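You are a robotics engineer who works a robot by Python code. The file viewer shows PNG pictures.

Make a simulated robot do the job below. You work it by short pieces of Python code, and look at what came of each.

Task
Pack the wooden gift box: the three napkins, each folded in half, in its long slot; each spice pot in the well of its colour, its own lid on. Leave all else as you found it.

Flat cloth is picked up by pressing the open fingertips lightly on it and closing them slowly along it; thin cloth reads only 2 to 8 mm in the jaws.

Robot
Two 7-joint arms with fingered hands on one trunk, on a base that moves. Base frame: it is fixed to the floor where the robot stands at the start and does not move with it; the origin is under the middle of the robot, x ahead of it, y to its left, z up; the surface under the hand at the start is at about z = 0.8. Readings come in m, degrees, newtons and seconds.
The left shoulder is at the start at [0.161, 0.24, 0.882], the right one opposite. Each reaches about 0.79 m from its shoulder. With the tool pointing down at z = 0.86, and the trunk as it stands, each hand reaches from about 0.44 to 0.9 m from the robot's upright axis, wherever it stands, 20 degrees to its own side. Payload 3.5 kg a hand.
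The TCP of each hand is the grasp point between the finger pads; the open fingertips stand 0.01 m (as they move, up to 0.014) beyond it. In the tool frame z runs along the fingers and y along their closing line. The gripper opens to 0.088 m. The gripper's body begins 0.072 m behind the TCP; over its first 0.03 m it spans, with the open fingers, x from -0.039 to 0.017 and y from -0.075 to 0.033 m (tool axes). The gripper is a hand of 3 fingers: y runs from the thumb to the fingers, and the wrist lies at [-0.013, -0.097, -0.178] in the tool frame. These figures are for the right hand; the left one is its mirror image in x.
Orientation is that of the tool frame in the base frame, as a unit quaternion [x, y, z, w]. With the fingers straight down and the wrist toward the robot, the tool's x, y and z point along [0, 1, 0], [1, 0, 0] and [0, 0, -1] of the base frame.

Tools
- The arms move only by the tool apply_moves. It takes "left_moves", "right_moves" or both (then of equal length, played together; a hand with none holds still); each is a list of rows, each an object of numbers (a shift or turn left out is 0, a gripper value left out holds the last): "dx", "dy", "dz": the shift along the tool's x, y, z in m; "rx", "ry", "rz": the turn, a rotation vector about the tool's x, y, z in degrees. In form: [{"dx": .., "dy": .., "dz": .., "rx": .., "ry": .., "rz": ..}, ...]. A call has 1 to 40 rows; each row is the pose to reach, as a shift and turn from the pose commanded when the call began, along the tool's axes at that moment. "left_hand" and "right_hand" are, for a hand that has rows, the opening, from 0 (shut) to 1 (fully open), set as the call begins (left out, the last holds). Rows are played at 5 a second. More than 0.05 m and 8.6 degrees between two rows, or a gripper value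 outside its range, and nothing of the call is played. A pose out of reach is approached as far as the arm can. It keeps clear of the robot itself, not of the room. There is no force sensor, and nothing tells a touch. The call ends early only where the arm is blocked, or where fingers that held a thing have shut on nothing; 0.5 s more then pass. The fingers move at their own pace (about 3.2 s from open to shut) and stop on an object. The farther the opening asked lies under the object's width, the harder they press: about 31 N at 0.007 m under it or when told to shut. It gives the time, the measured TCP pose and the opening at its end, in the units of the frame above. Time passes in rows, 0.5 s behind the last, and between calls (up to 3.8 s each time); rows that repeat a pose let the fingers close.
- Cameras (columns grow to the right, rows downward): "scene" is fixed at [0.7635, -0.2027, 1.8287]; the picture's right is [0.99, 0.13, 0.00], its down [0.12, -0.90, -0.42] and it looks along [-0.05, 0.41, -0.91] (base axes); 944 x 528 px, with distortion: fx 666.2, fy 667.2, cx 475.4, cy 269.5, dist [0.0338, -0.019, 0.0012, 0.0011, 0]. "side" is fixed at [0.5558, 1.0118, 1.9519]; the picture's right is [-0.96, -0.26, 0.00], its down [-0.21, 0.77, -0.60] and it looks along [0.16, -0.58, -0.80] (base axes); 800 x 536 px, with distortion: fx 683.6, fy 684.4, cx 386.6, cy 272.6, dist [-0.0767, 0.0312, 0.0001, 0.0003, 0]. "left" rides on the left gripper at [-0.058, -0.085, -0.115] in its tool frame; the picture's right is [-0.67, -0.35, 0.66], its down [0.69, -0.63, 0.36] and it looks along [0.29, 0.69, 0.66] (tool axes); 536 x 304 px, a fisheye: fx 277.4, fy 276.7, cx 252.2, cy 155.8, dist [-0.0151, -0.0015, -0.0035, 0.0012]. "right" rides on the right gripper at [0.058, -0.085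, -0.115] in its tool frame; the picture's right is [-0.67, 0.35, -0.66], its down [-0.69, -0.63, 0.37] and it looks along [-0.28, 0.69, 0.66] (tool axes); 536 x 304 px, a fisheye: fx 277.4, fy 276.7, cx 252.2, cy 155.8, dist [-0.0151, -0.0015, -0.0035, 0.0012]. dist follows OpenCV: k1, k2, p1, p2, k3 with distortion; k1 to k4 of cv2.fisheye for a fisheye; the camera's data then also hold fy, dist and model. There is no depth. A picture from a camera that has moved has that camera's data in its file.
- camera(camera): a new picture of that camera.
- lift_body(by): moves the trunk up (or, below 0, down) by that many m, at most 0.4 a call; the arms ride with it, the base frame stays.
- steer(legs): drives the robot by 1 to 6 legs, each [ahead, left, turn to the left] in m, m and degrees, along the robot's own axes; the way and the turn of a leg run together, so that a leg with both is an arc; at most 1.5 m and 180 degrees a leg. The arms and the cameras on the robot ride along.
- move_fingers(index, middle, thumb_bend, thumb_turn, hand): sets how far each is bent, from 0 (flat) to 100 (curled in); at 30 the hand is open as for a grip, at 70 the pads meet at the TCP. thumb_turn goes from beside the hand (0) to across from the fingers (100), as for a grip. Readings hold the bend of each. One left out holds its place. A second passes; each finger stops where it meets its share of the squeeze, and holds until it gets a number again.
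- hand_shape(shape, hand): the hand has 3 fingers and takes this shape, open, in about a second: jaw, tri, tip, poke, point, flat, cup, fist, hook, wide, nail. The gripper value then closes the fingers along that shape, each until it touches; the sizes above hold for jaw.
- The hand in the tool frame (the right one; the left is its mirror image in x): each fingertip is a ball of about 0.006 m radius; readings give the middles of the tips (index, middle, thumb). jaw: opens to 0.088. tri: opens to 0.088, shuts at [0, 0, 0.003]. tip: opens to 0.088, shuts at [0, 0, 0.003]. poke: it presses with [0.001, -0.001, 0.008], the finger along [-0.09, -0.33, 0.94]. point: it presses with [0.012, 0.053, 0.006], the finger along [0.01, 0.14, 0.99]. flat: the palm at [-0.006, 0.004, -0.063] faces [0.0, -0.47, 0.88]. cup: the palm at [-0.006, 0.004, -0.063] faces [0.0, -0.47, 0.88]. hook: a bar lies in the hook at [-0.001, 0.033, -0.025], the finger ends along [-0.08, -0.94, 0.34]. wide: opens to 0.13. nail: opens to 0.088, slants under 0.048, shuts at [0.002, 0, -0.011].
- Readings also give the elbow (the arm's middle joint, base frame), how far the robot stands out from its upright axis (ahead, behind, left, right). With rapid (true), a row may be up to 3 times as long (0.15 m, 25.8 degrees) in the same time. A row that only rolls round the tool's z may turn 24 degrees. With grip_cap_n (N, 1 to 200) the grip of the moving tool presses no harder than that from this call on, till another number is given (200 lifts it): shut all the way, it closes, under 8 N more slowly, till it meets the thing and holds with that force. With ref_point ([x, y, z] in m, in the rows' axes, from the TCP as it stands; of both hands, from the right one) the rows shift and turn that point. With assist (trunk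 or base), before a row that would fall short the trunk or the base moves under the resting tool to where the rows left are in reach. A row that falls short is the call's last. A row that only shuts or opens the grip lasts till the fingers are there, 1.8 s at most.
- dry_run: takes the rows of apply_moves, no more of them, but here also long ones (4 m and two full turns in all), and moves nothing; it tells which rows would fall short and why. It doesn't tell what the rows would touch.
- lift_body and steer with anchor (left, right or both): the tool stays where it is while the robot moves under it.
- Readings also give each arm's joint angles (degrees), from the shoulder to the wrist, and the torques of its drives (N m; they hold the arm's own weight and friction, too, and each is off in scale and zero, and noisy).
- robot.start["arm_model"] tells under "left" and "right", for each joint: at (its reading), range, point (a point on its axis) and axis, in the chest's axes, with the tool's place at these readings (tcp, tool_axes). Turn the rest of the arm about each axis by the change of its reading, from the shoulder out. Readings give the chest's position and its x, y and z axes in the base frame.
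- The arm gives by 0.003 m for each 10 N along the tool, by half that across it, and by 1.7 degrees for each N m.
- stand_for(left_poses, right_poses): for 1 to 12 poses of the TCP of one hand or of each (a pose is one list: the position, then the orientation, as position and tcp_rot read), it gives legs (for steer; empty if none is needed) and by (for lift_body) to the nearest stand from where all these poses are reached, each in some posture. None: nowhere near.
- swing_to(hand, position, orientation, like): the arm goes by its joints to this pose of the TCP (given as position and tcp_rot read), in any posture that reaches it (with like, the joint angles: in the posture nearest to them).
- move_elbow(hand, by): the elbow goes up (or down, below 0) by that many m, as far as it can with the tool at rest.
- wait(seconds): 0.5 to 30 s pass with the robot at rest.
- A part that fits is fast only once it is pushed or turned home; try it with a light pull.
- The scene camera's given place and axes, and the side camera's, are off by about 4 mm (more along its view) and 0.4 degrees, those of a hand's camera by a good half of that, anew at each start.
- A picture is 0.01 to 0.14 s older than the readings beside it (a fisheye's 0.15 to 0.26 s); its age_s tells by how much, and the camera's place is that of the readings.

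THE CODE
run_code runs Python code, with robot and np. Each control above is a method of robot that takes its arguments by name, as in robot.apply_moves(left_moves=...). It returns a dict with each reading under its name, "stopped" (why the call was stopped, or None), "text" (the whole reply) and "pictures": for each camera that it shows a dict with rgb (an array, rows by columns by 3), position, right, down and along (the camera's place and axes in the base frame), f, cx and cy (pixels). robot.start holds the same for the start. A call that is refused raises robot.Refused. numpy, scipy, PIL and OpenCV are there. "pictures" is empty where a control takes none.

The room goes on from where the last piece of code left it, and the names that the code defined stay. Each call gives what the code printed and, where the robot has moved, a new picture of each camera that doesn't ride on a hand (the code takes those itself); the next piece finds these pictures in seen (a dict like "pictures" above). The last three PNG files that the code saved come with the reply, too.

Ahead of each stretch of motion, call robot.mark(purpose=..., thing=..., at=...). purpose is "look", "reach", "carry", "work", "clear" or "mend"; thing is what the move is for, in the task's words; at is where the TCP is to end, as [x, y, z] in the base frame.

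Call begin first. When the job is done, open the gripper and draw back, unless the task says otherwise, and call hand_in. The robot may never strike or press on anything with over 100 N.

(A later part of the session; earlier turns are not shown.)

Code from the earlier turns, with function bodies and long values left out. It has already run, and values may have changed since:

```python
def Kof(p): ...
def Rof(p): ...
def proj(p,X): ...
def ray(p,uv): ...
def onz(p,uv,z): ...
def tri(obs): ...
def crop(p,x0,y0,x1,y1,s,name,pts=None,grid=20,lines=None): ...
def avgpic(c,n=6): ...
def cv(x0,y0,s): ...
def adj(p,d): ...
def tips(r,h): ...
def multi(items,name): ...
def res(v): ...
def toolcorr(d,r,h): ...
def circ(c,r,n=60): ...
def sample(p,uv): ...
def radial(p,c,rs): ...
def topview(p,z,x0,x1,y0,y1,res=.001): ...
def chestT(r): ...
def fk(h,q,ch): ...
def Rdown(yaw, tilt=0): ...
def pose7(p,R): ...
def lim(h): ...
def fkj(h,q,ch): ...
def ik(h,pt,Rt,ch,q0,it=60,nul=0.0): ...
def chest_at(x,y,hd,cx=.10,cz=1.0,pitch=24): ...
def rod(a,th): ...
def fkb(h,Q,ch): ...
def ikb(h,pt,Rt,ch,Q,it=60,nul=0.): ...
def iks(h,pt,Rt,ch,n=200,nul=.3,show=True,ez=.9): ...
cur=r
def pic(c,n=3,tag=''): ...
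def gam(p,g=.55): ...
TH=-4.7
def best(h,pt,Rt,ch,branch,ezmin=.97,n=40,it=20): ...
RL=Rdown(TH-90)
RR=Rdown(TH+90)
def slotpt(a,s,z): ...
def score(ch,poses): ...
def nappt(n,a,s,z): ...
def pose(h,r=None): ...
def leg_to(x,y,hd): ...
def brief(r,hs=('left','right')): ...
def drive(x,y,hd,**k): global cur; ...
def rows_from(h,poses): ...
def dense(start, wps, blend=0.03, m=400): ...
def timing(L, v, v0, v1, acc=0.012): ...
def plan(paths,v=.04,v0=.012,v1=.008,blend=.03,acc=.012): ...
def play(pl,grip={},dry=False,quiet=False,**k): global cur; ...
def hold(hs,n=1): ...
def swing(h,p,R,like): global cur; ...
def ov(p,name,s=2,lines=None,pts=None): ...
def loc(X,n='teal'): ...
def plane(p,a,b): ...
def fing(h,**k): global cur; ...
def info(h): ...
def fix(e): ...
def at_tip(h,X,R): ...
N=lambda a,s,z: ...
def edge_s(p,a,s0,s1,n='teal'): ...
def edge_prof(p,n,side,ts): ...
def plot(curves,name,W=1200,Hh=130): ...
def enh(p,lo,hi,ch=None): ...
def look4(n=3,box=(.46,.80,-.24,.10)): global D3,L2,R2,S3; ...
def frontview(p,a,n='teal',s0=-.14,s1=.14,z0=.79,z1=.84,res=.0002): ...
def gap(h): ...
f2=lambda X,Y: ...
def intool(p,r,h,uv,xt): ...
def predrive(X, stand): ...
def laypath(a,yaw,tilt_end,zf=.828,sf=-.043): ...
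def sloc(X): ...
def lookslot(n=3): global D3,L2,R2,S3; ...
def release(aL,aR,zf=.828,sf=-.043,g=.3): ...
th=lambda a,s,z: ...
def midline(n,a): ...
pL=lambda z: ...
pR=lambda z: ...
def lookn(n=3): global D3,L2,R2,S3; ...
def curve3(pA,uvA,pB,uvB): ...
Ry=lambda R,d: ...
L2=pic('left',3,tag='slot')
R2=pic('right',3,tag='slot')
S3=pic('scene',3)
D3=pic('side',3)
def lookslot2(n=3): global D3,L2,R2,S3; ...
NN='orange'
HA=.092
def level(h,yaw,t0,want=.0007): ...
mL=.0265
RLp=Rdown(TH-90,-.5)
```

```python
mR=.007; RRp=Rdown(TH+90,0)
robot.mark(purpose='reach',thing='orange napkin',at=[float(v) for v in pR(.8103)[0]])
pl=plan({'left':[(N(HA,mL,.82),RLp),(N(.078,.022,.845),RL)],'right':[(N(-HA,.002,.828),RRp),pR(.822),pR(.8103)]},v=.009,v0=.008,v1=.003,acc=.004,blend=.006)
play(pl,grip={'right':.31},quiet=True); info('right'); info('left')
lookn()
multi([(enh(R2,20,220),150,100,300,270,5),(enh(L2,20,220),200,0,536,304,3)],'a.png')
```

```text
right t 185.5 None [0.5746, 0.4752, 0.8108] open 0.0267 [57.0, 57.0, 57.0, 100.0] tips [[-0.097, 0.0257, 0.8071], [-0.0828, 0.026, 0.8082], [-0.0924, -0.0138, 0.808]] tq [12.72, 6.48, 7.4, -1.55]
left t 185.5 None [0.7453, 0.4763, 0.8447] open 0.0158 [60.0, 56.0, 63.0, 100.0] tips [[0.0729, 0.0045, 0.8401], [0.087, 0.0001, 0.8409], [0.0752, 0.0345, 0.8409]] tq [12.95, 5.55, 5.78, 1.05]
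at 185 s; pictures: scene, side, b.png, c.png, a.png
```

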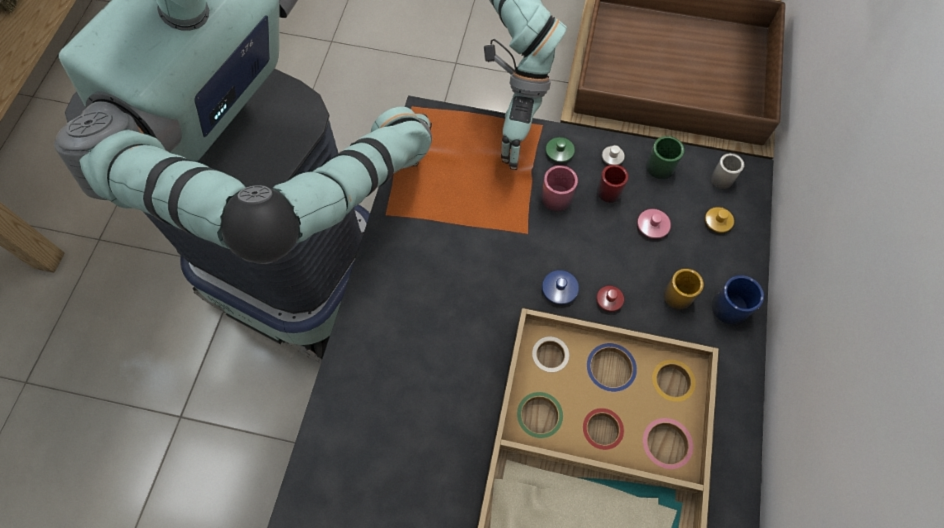

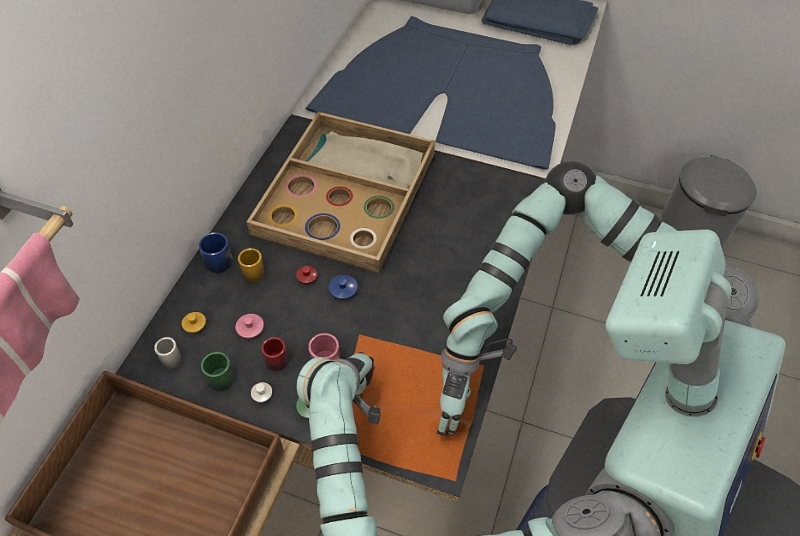

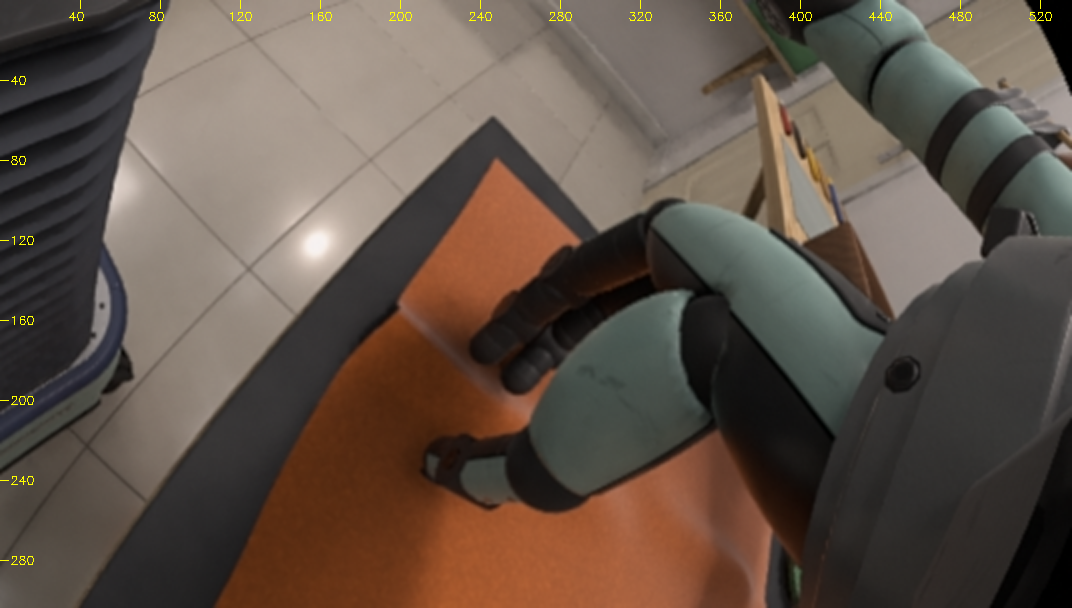

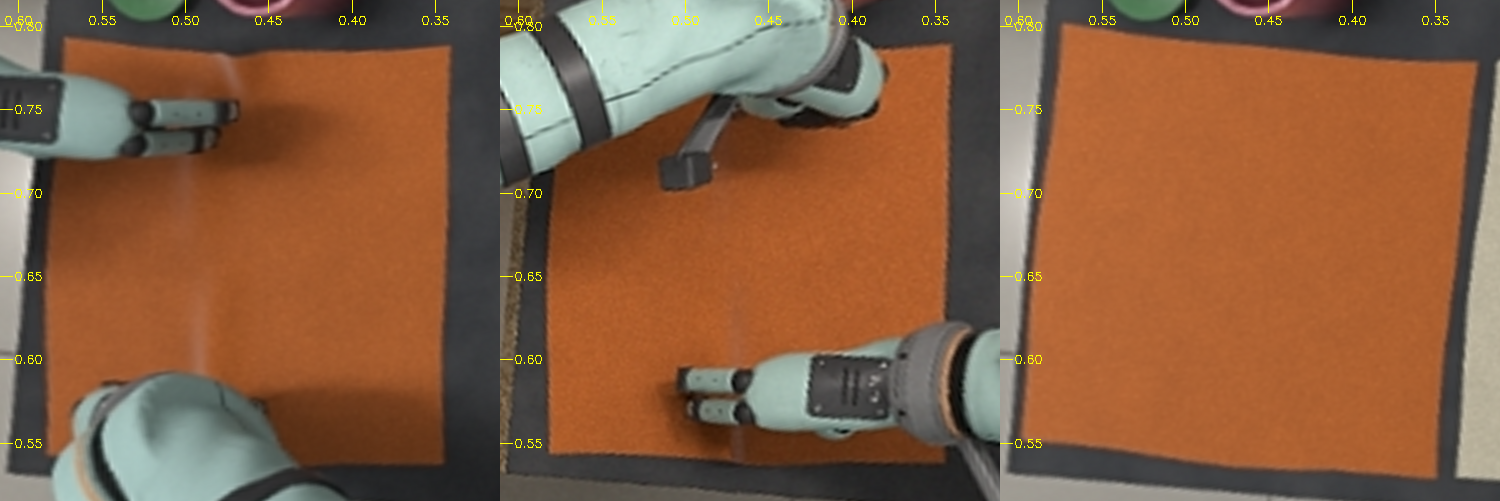

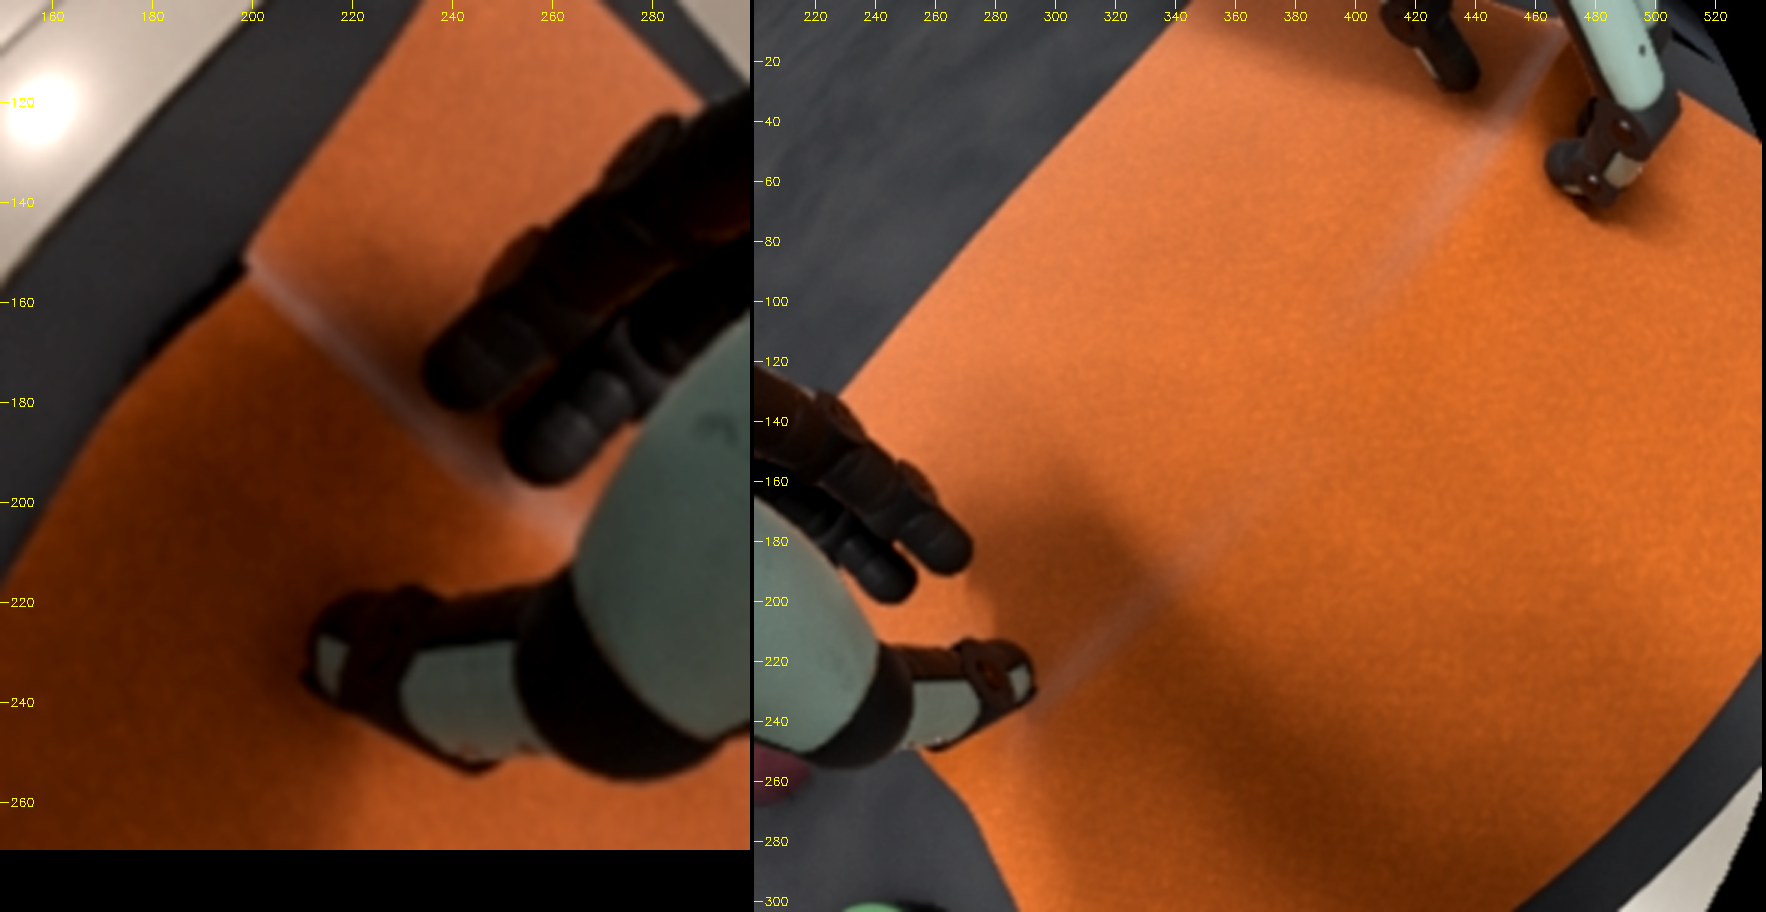

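```python
robot.mark(purpose='work',thing='orange napkin',at=[float(v) for v in pR(.8103)[0]])
fing('right',index=65,middle=64,thumb_bend=68); print(gap('right'))
lookn()
multi([(enh(R2,10,200),150,100,300,270,5),(enh(L2,20,220),400,0,536,110,6)],'a.png')
```

```text
right t 186.3 None [0.5751, 0.4755, 0.8106] open 0.0063 [65.0, 63.0, 67.0, 100.0] tips [[-0.096, 0.0179, 0.8073], [-0.0823, 0.0192, 0.807], [-0.0929, -0.0038, 0.8081]] tq [12.21, 6.5, 6.99, -1.6]
[21.9 25.3]
at 186 s; pictures: scene, side, b.png, c.png, a.png
```

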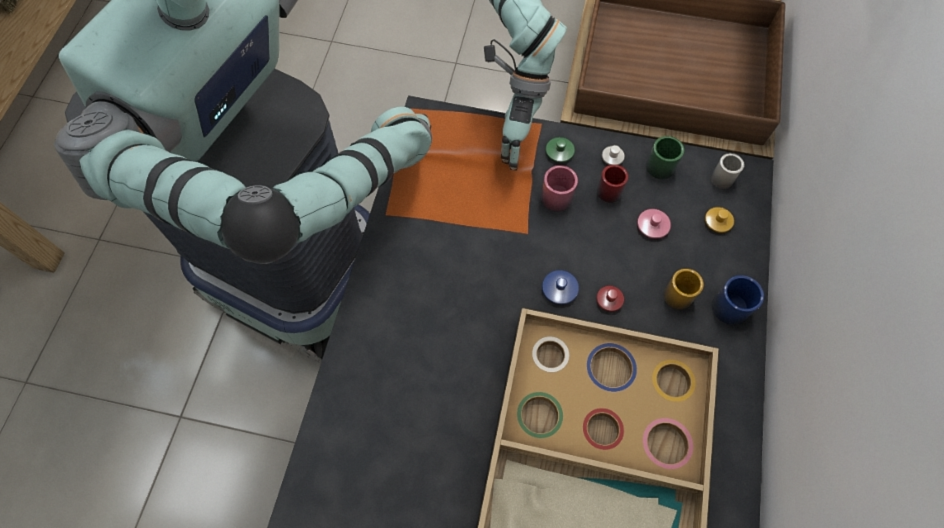

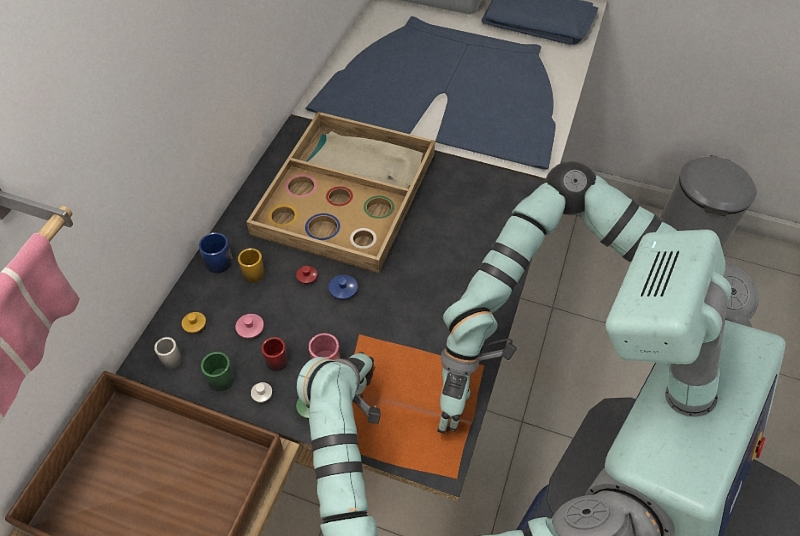

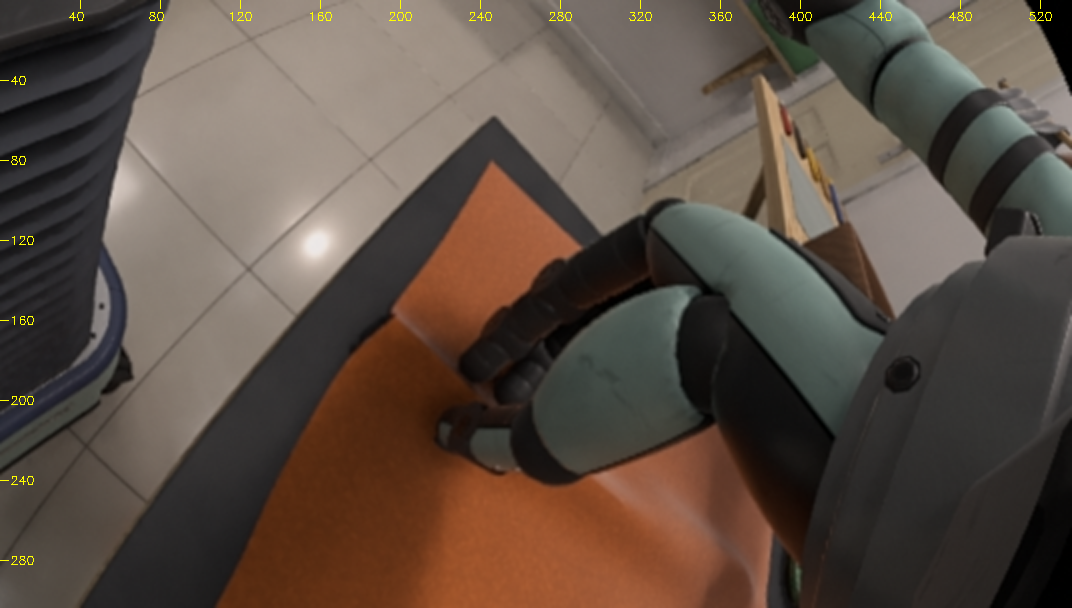

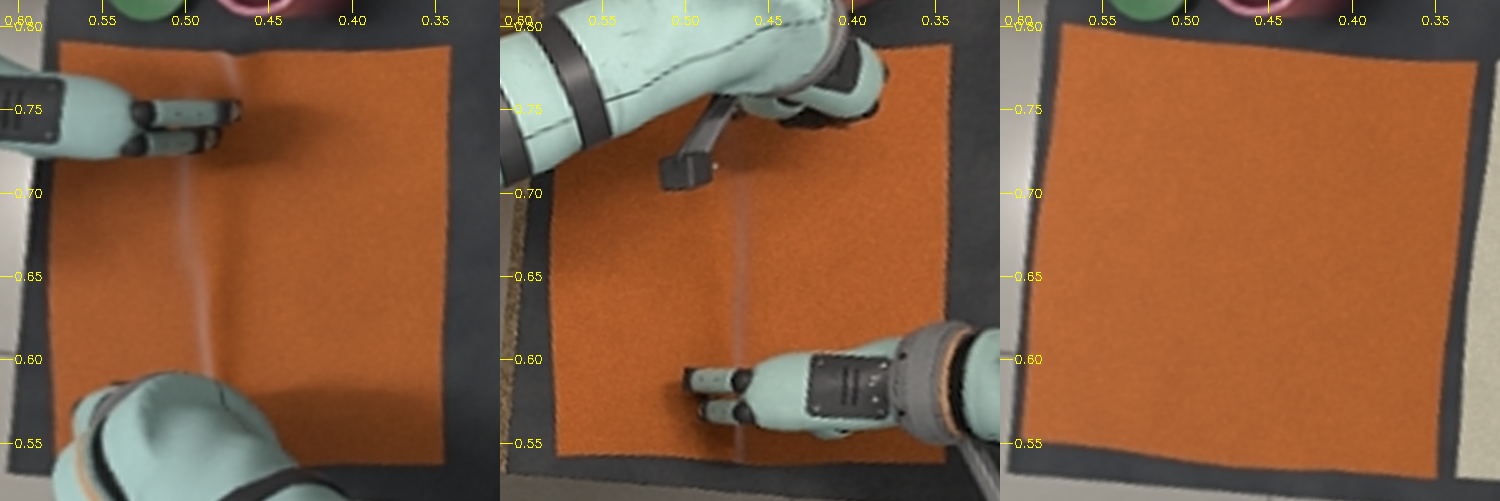

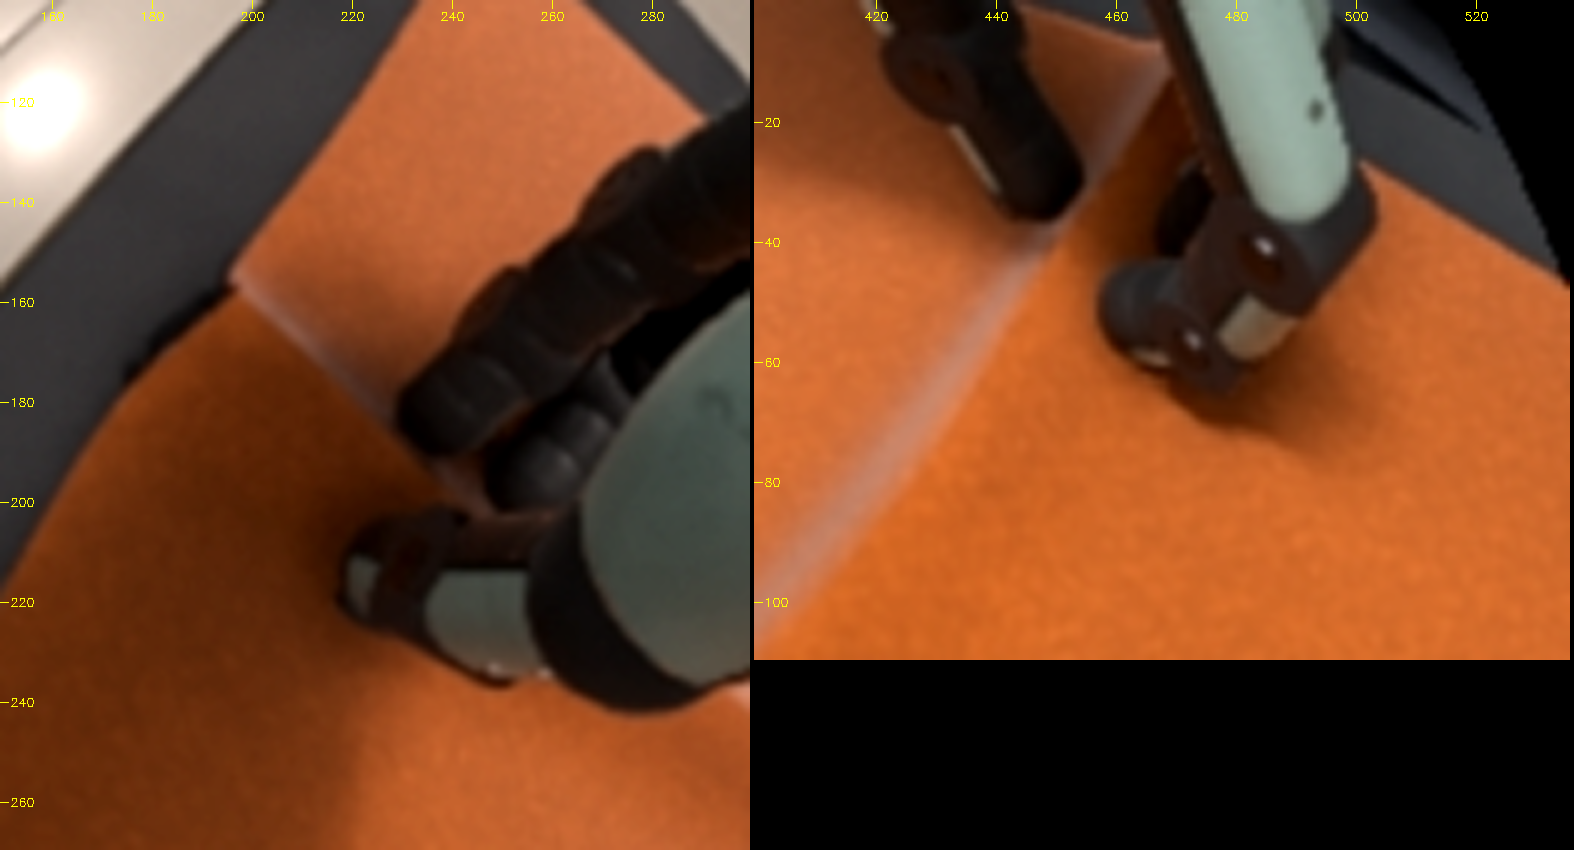

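```python
fing('right',index=71,middle=69,thumb_bend=75); print(gap('right'))
lookn()
multi([(enh(R2,10,200),150,100,300,270,5),(enh(L2,20,220),400,0,536,110,6)],'a.png')
```

```text
right t 187.2 None [0.575, 0.4756, 0.8112] open 0.0 [68.0, 67.0, 72.0, 100.0] tips [[-0.0969, 0.0147, 0.8073], [-0.0824, 0.015, 0.8069], [-0.0937, 0.0027, 0.8092]] tq [11.56, 6.02, 6.35, -1.71]
[12.6 16.9]
at 187 s; pictures: scene, side, b.png, c.png, a.png
```

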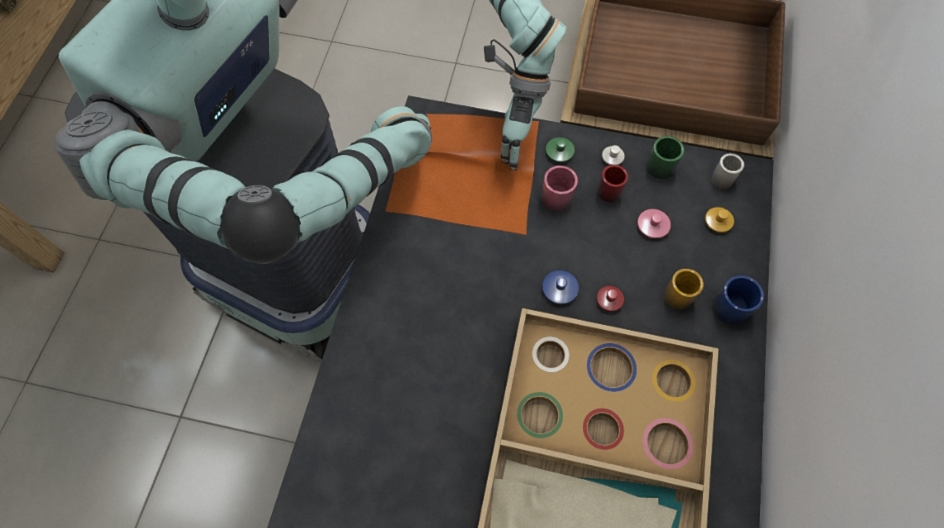

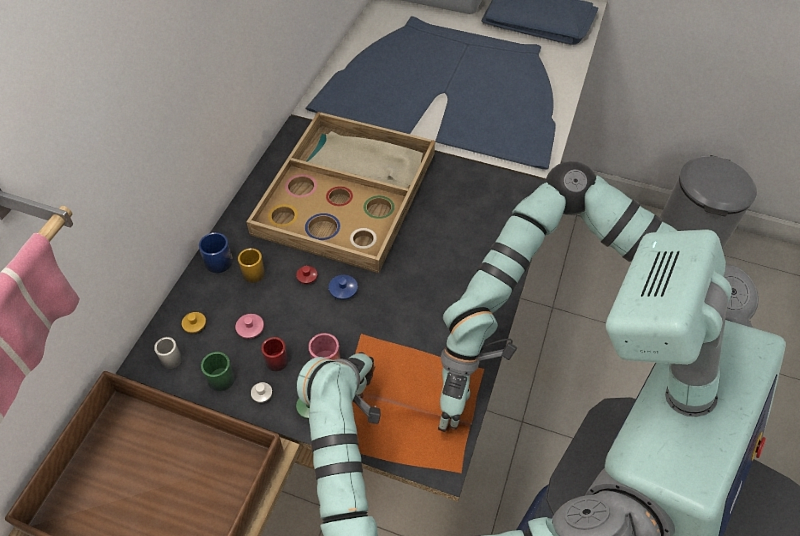

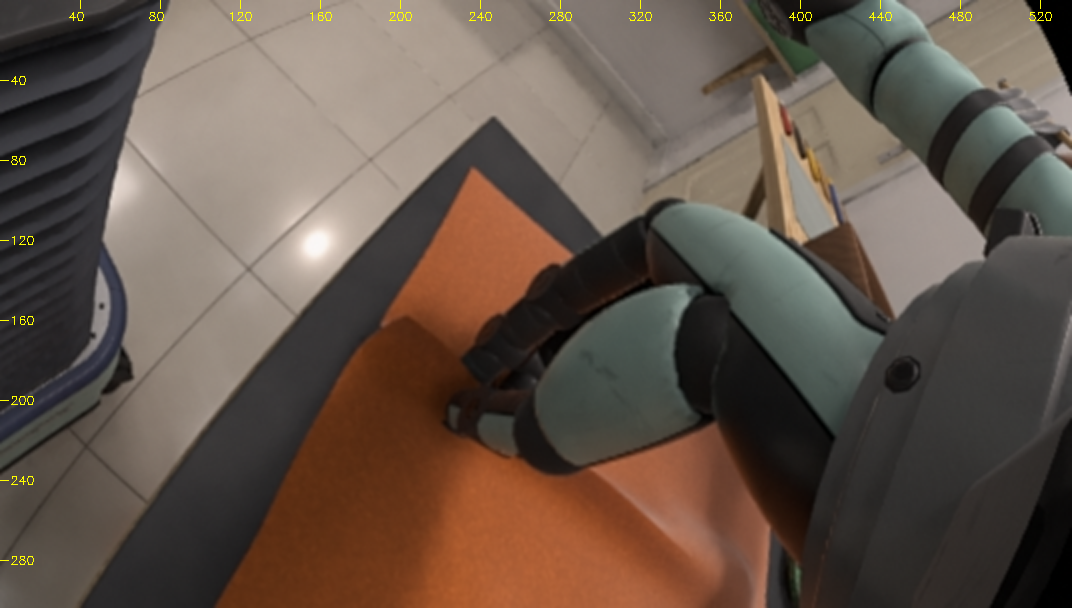

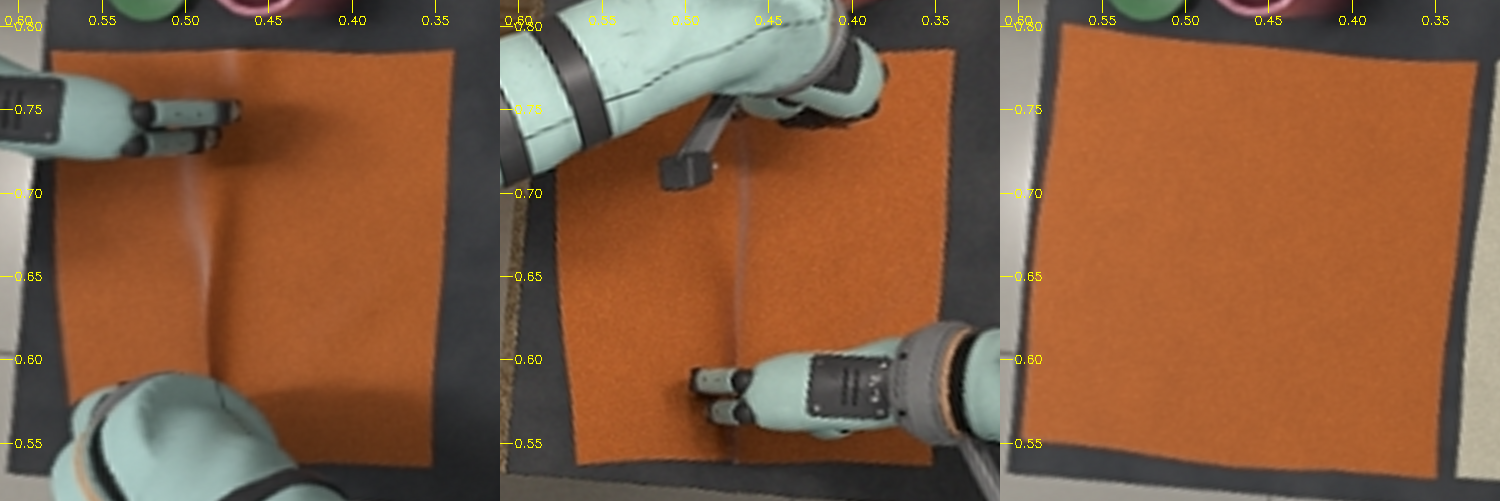

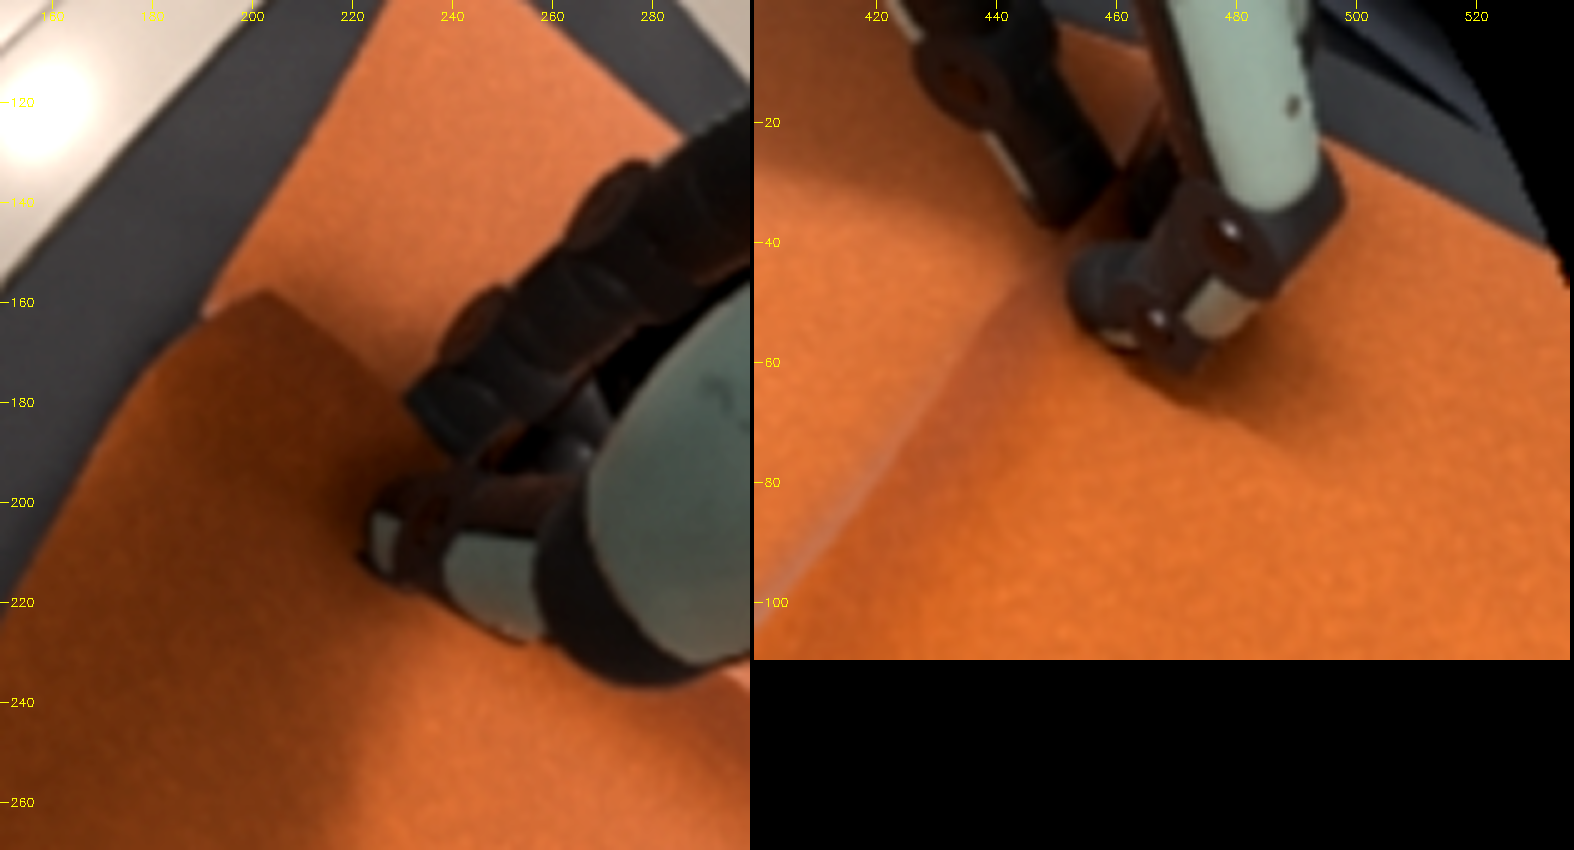

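```python
robot.mark(purpose='carry',thing='orange napkin',at=[float(v) for v in N(-HA,.008,.892)])
play(plan({'right':[(N(-HA+.004,.009,.892),RR)]},v=.014,v0=.005,v1=.006,acc=.004),quiet=True); info('right'); print(gap('right'))
lookn()
multi([(enh(S3,20,200),380,90,570,250,5),(enh(L2,20,220),200,0,536,304,3)],'a.png')
```

```text
right t 189.3 None [0.5793, 0.477, 0.8922] open 0.0 [68.0, 67.0, 72.0, 100.0] tips [[-0.0927, 0.0165, 0.8883], [-0.0782, 0.0167, 0.8879], [-0.0882, 0.0046, 0.8899]] tq [11.69, 6.0, 7.87, -2.34]
[12.9 15.8]
at 189 s; pictures: scene, side, b.png, c.png, a.png
```

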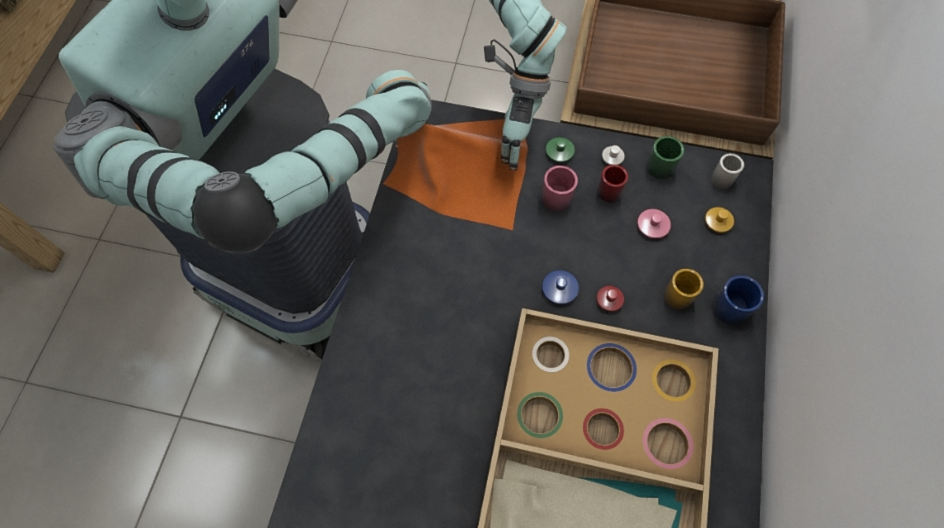

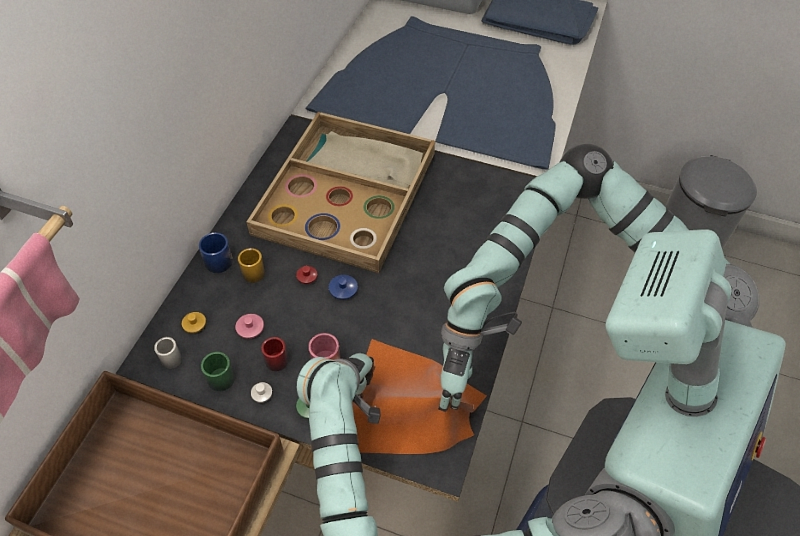

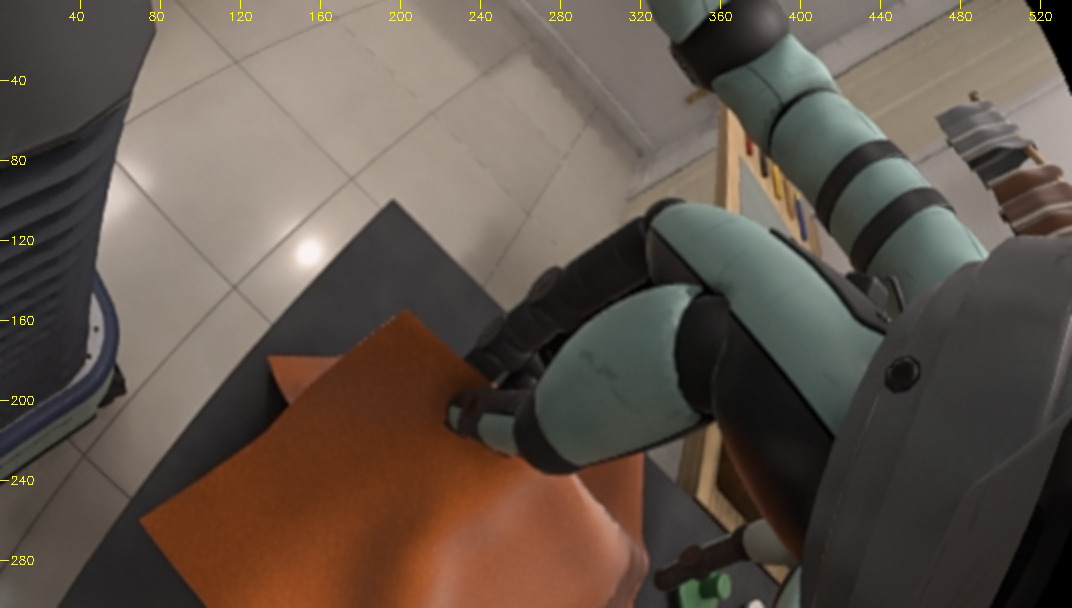

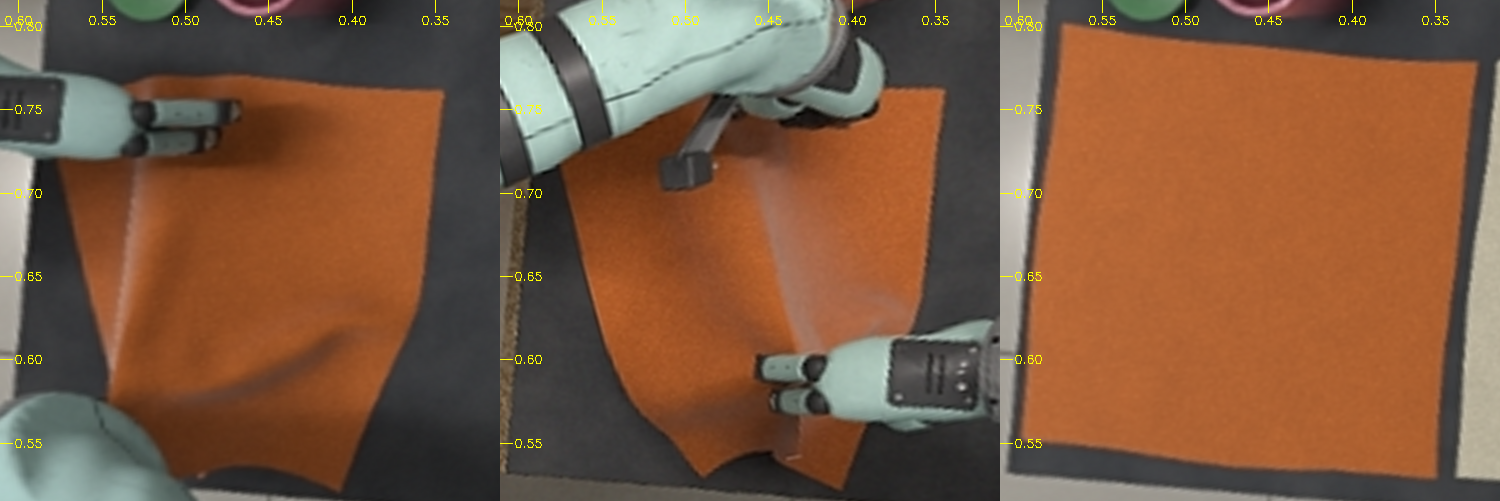

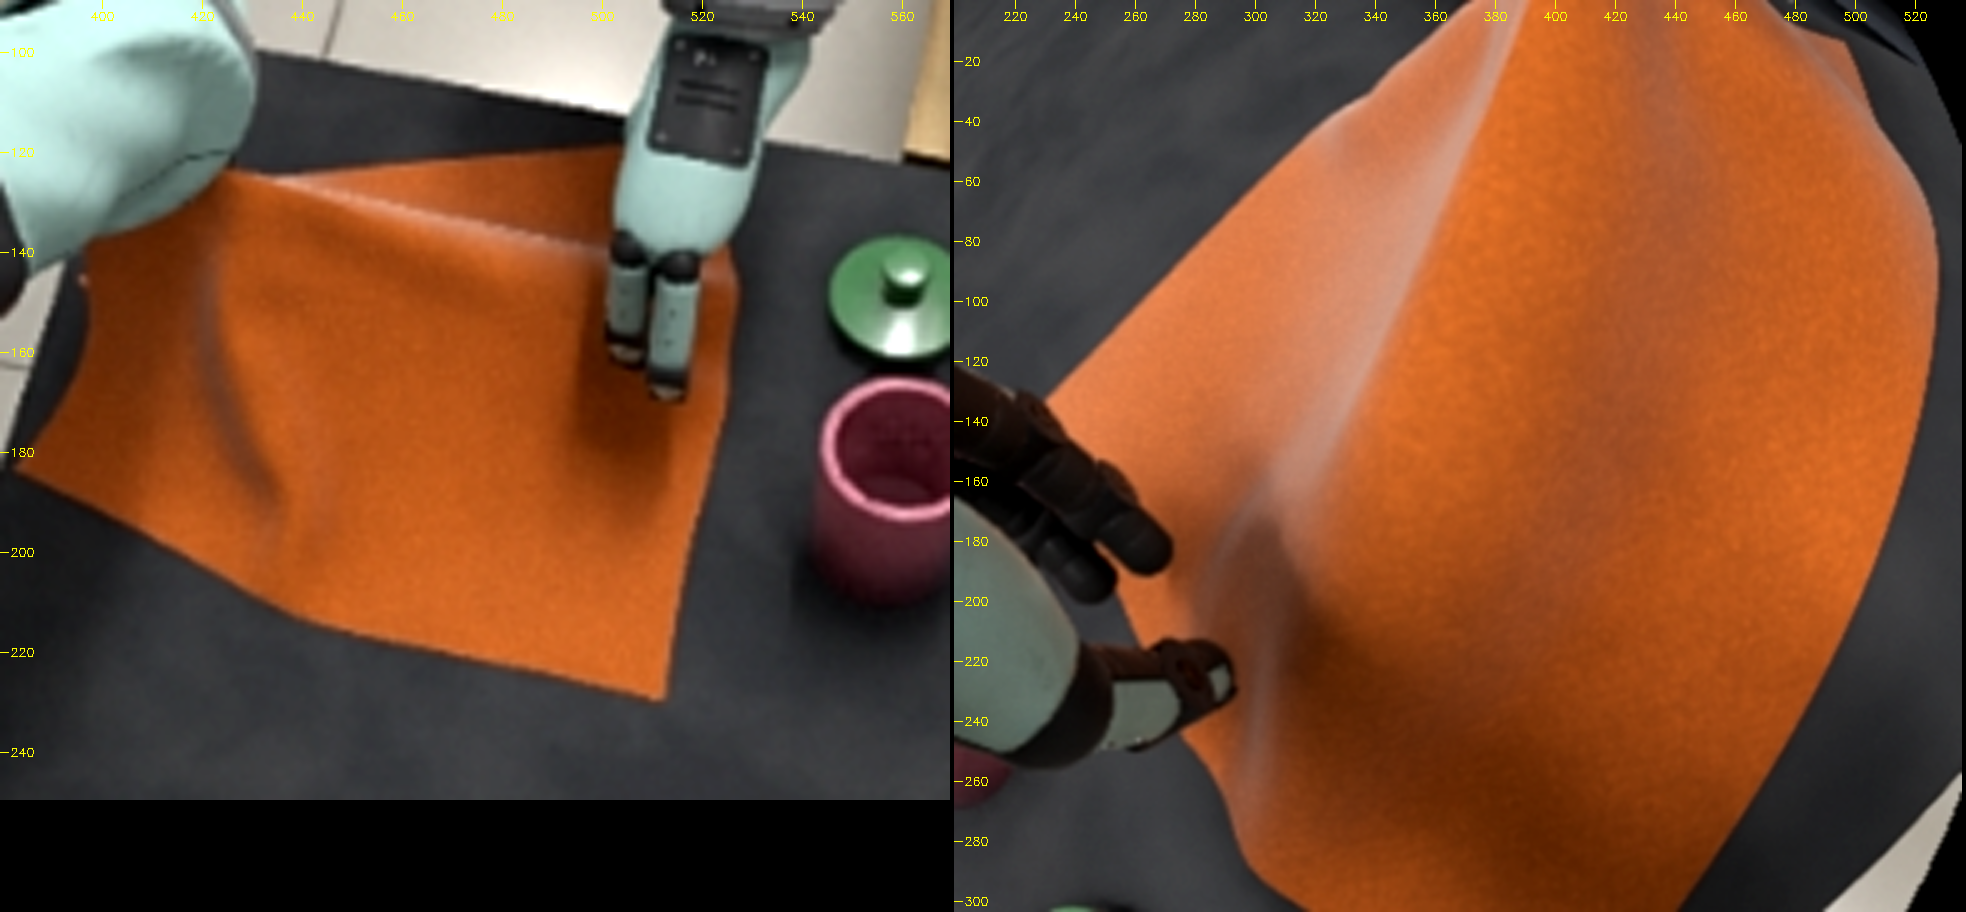

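```python
print('scene x left')
curve3(S3,[(440,126),(460,130.5),(480,135),(498,139),(524,144)],L2,[(388,0),(368,50),(348,100),(330,140),(318,175),(308,205),(303,240),(297,275)])
print('side x left')
multi([(enh(D3,20,200),350,330,500,470,7)],'a.png')
print(loc(onz(S3,[(512.5,229.5),(383,183)],.8012),NN))
print(loc(onz(L2,[(440,303),(480,235),(515,160),(527,100)],.8012),NN))
for z in (.803,.81,.82): print(z,loc(onz(L2,[(252,200),(265,228),(283,252),(298,287),(318,303)],z),NN)[:,:2].tolist())
print(loc(onz(S3,[(526.5,147),(525,165),(520,195)],.803),NN))
```

```text
scene x left
[[-0.0498  0.0176  0.8858]] 0.0097
[[-0.0159  0.0222  0.8768]] 0.0001
[[0.0181 0.0291 0.8646]] 0.0
[[0.0488 0.0373 0.8506]] 0.0
[[0.0938 0.0571 0.8217]] 0.0025
side x left
[[ 0.1055 -0.1075  0.8012]
 [-0.1391 -0.0646  0.8012]]
[[ 0.036   0.1164  0.8012]
 [-0.0024  0.102   0.8012]
 [-0.0468  0.0887  0.8012]
 [-0.0844  0.0732  0.8012]]
0.803 [[0.1067, -0.0244], [0.1071, 0.0041], [0.1026, 0.0292], [0.1044, 0.057], [0.097, 0.0738]]
0.81 [[0.1029, -0.0186], [0.1032, 0.0087], [0.0989, 0.0327], [0.1006, 0.0592], [0.0935, 0.0752]]
0.82 [[0.0973, -0.0103], [0.0976, 0.0151], [0.0936, 0.0375], [0.0952, 0.0623], [0.0886, 0.0773]]
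[[ 0.0983  0.0648  0.803 ]
 [ 0.1027  0.0258  0.803 ]
 [ 0.1055 -0.0379  0.803 ]]
at 189 s; pictures: a.png
```

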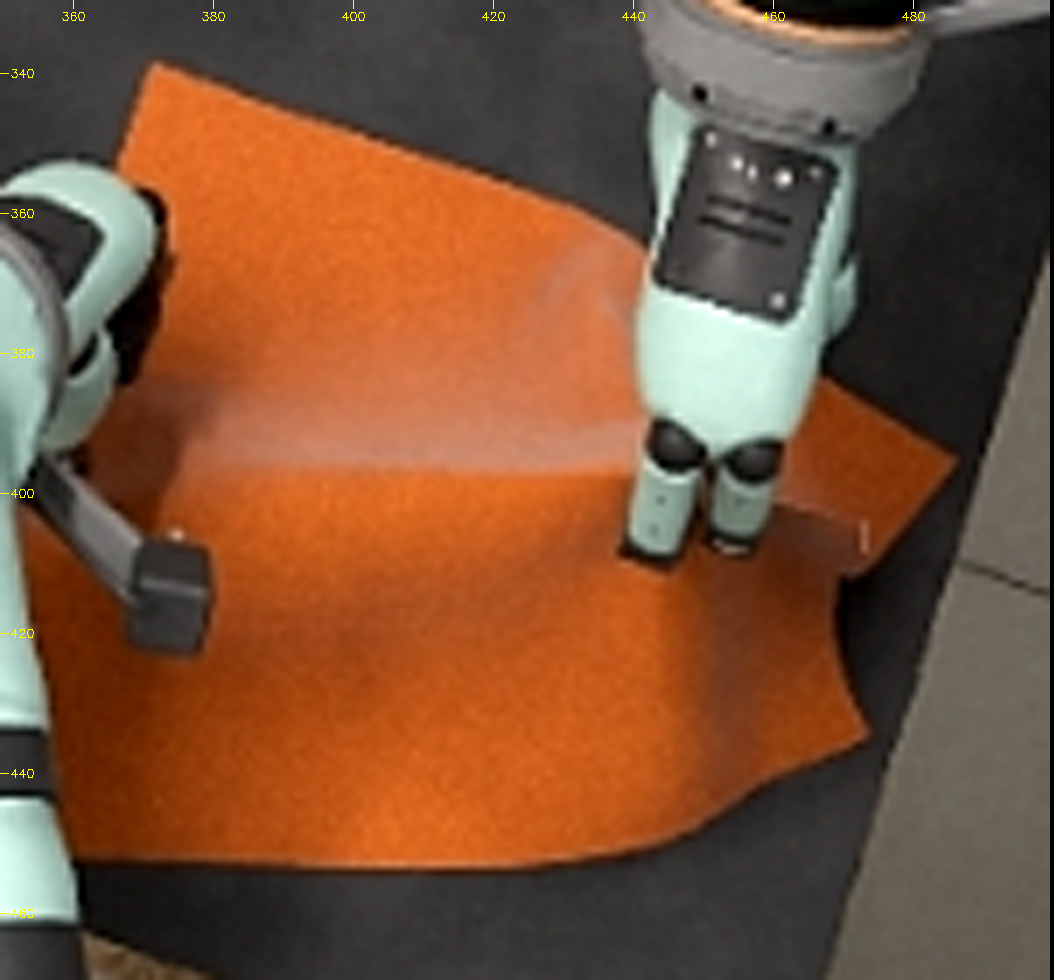

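```python
curve3(S3,[(440,126),(460,130.5),(480,135),(498,139)],D3,[(445,397),(420,397),(400,396),(380,396),(365,400)])
curve3(D3,[(440,397),(420,397),(400,396),(380,396)],L2,[(388,0),(368,50),(348,100),(330,140),(318,175),(308,205),(303,240),(297,275)])
print(loc(tips(cur,'left'),NN))
ov(enh(L2,40,230),'a.png',3)
```

```text
[[-0.0494  0.0162  0.8878]] 0.0
[[-0.0158  0.0218  0.8773]] 0.0002
[[0.0184 0.0276 0.8667]] 0.0001
[[0.0491 0.0358 0.8529]] 0.0
[[-0.0634 -0.006   0.8555]] 0.008
[[-0.0334  0.0198  0.8837]] 0.0
[[0.003  0.0189 0.8609]] 0.0
[[0.0407 0.019  0.8353]] 0.0002
[[ 0.0729  0.0044  0.8399]
 [ 0.087  -0.      0.8407]
 [ 0.0752  0.0344  0.8407]]
at 189 s; pictures: a.png
```

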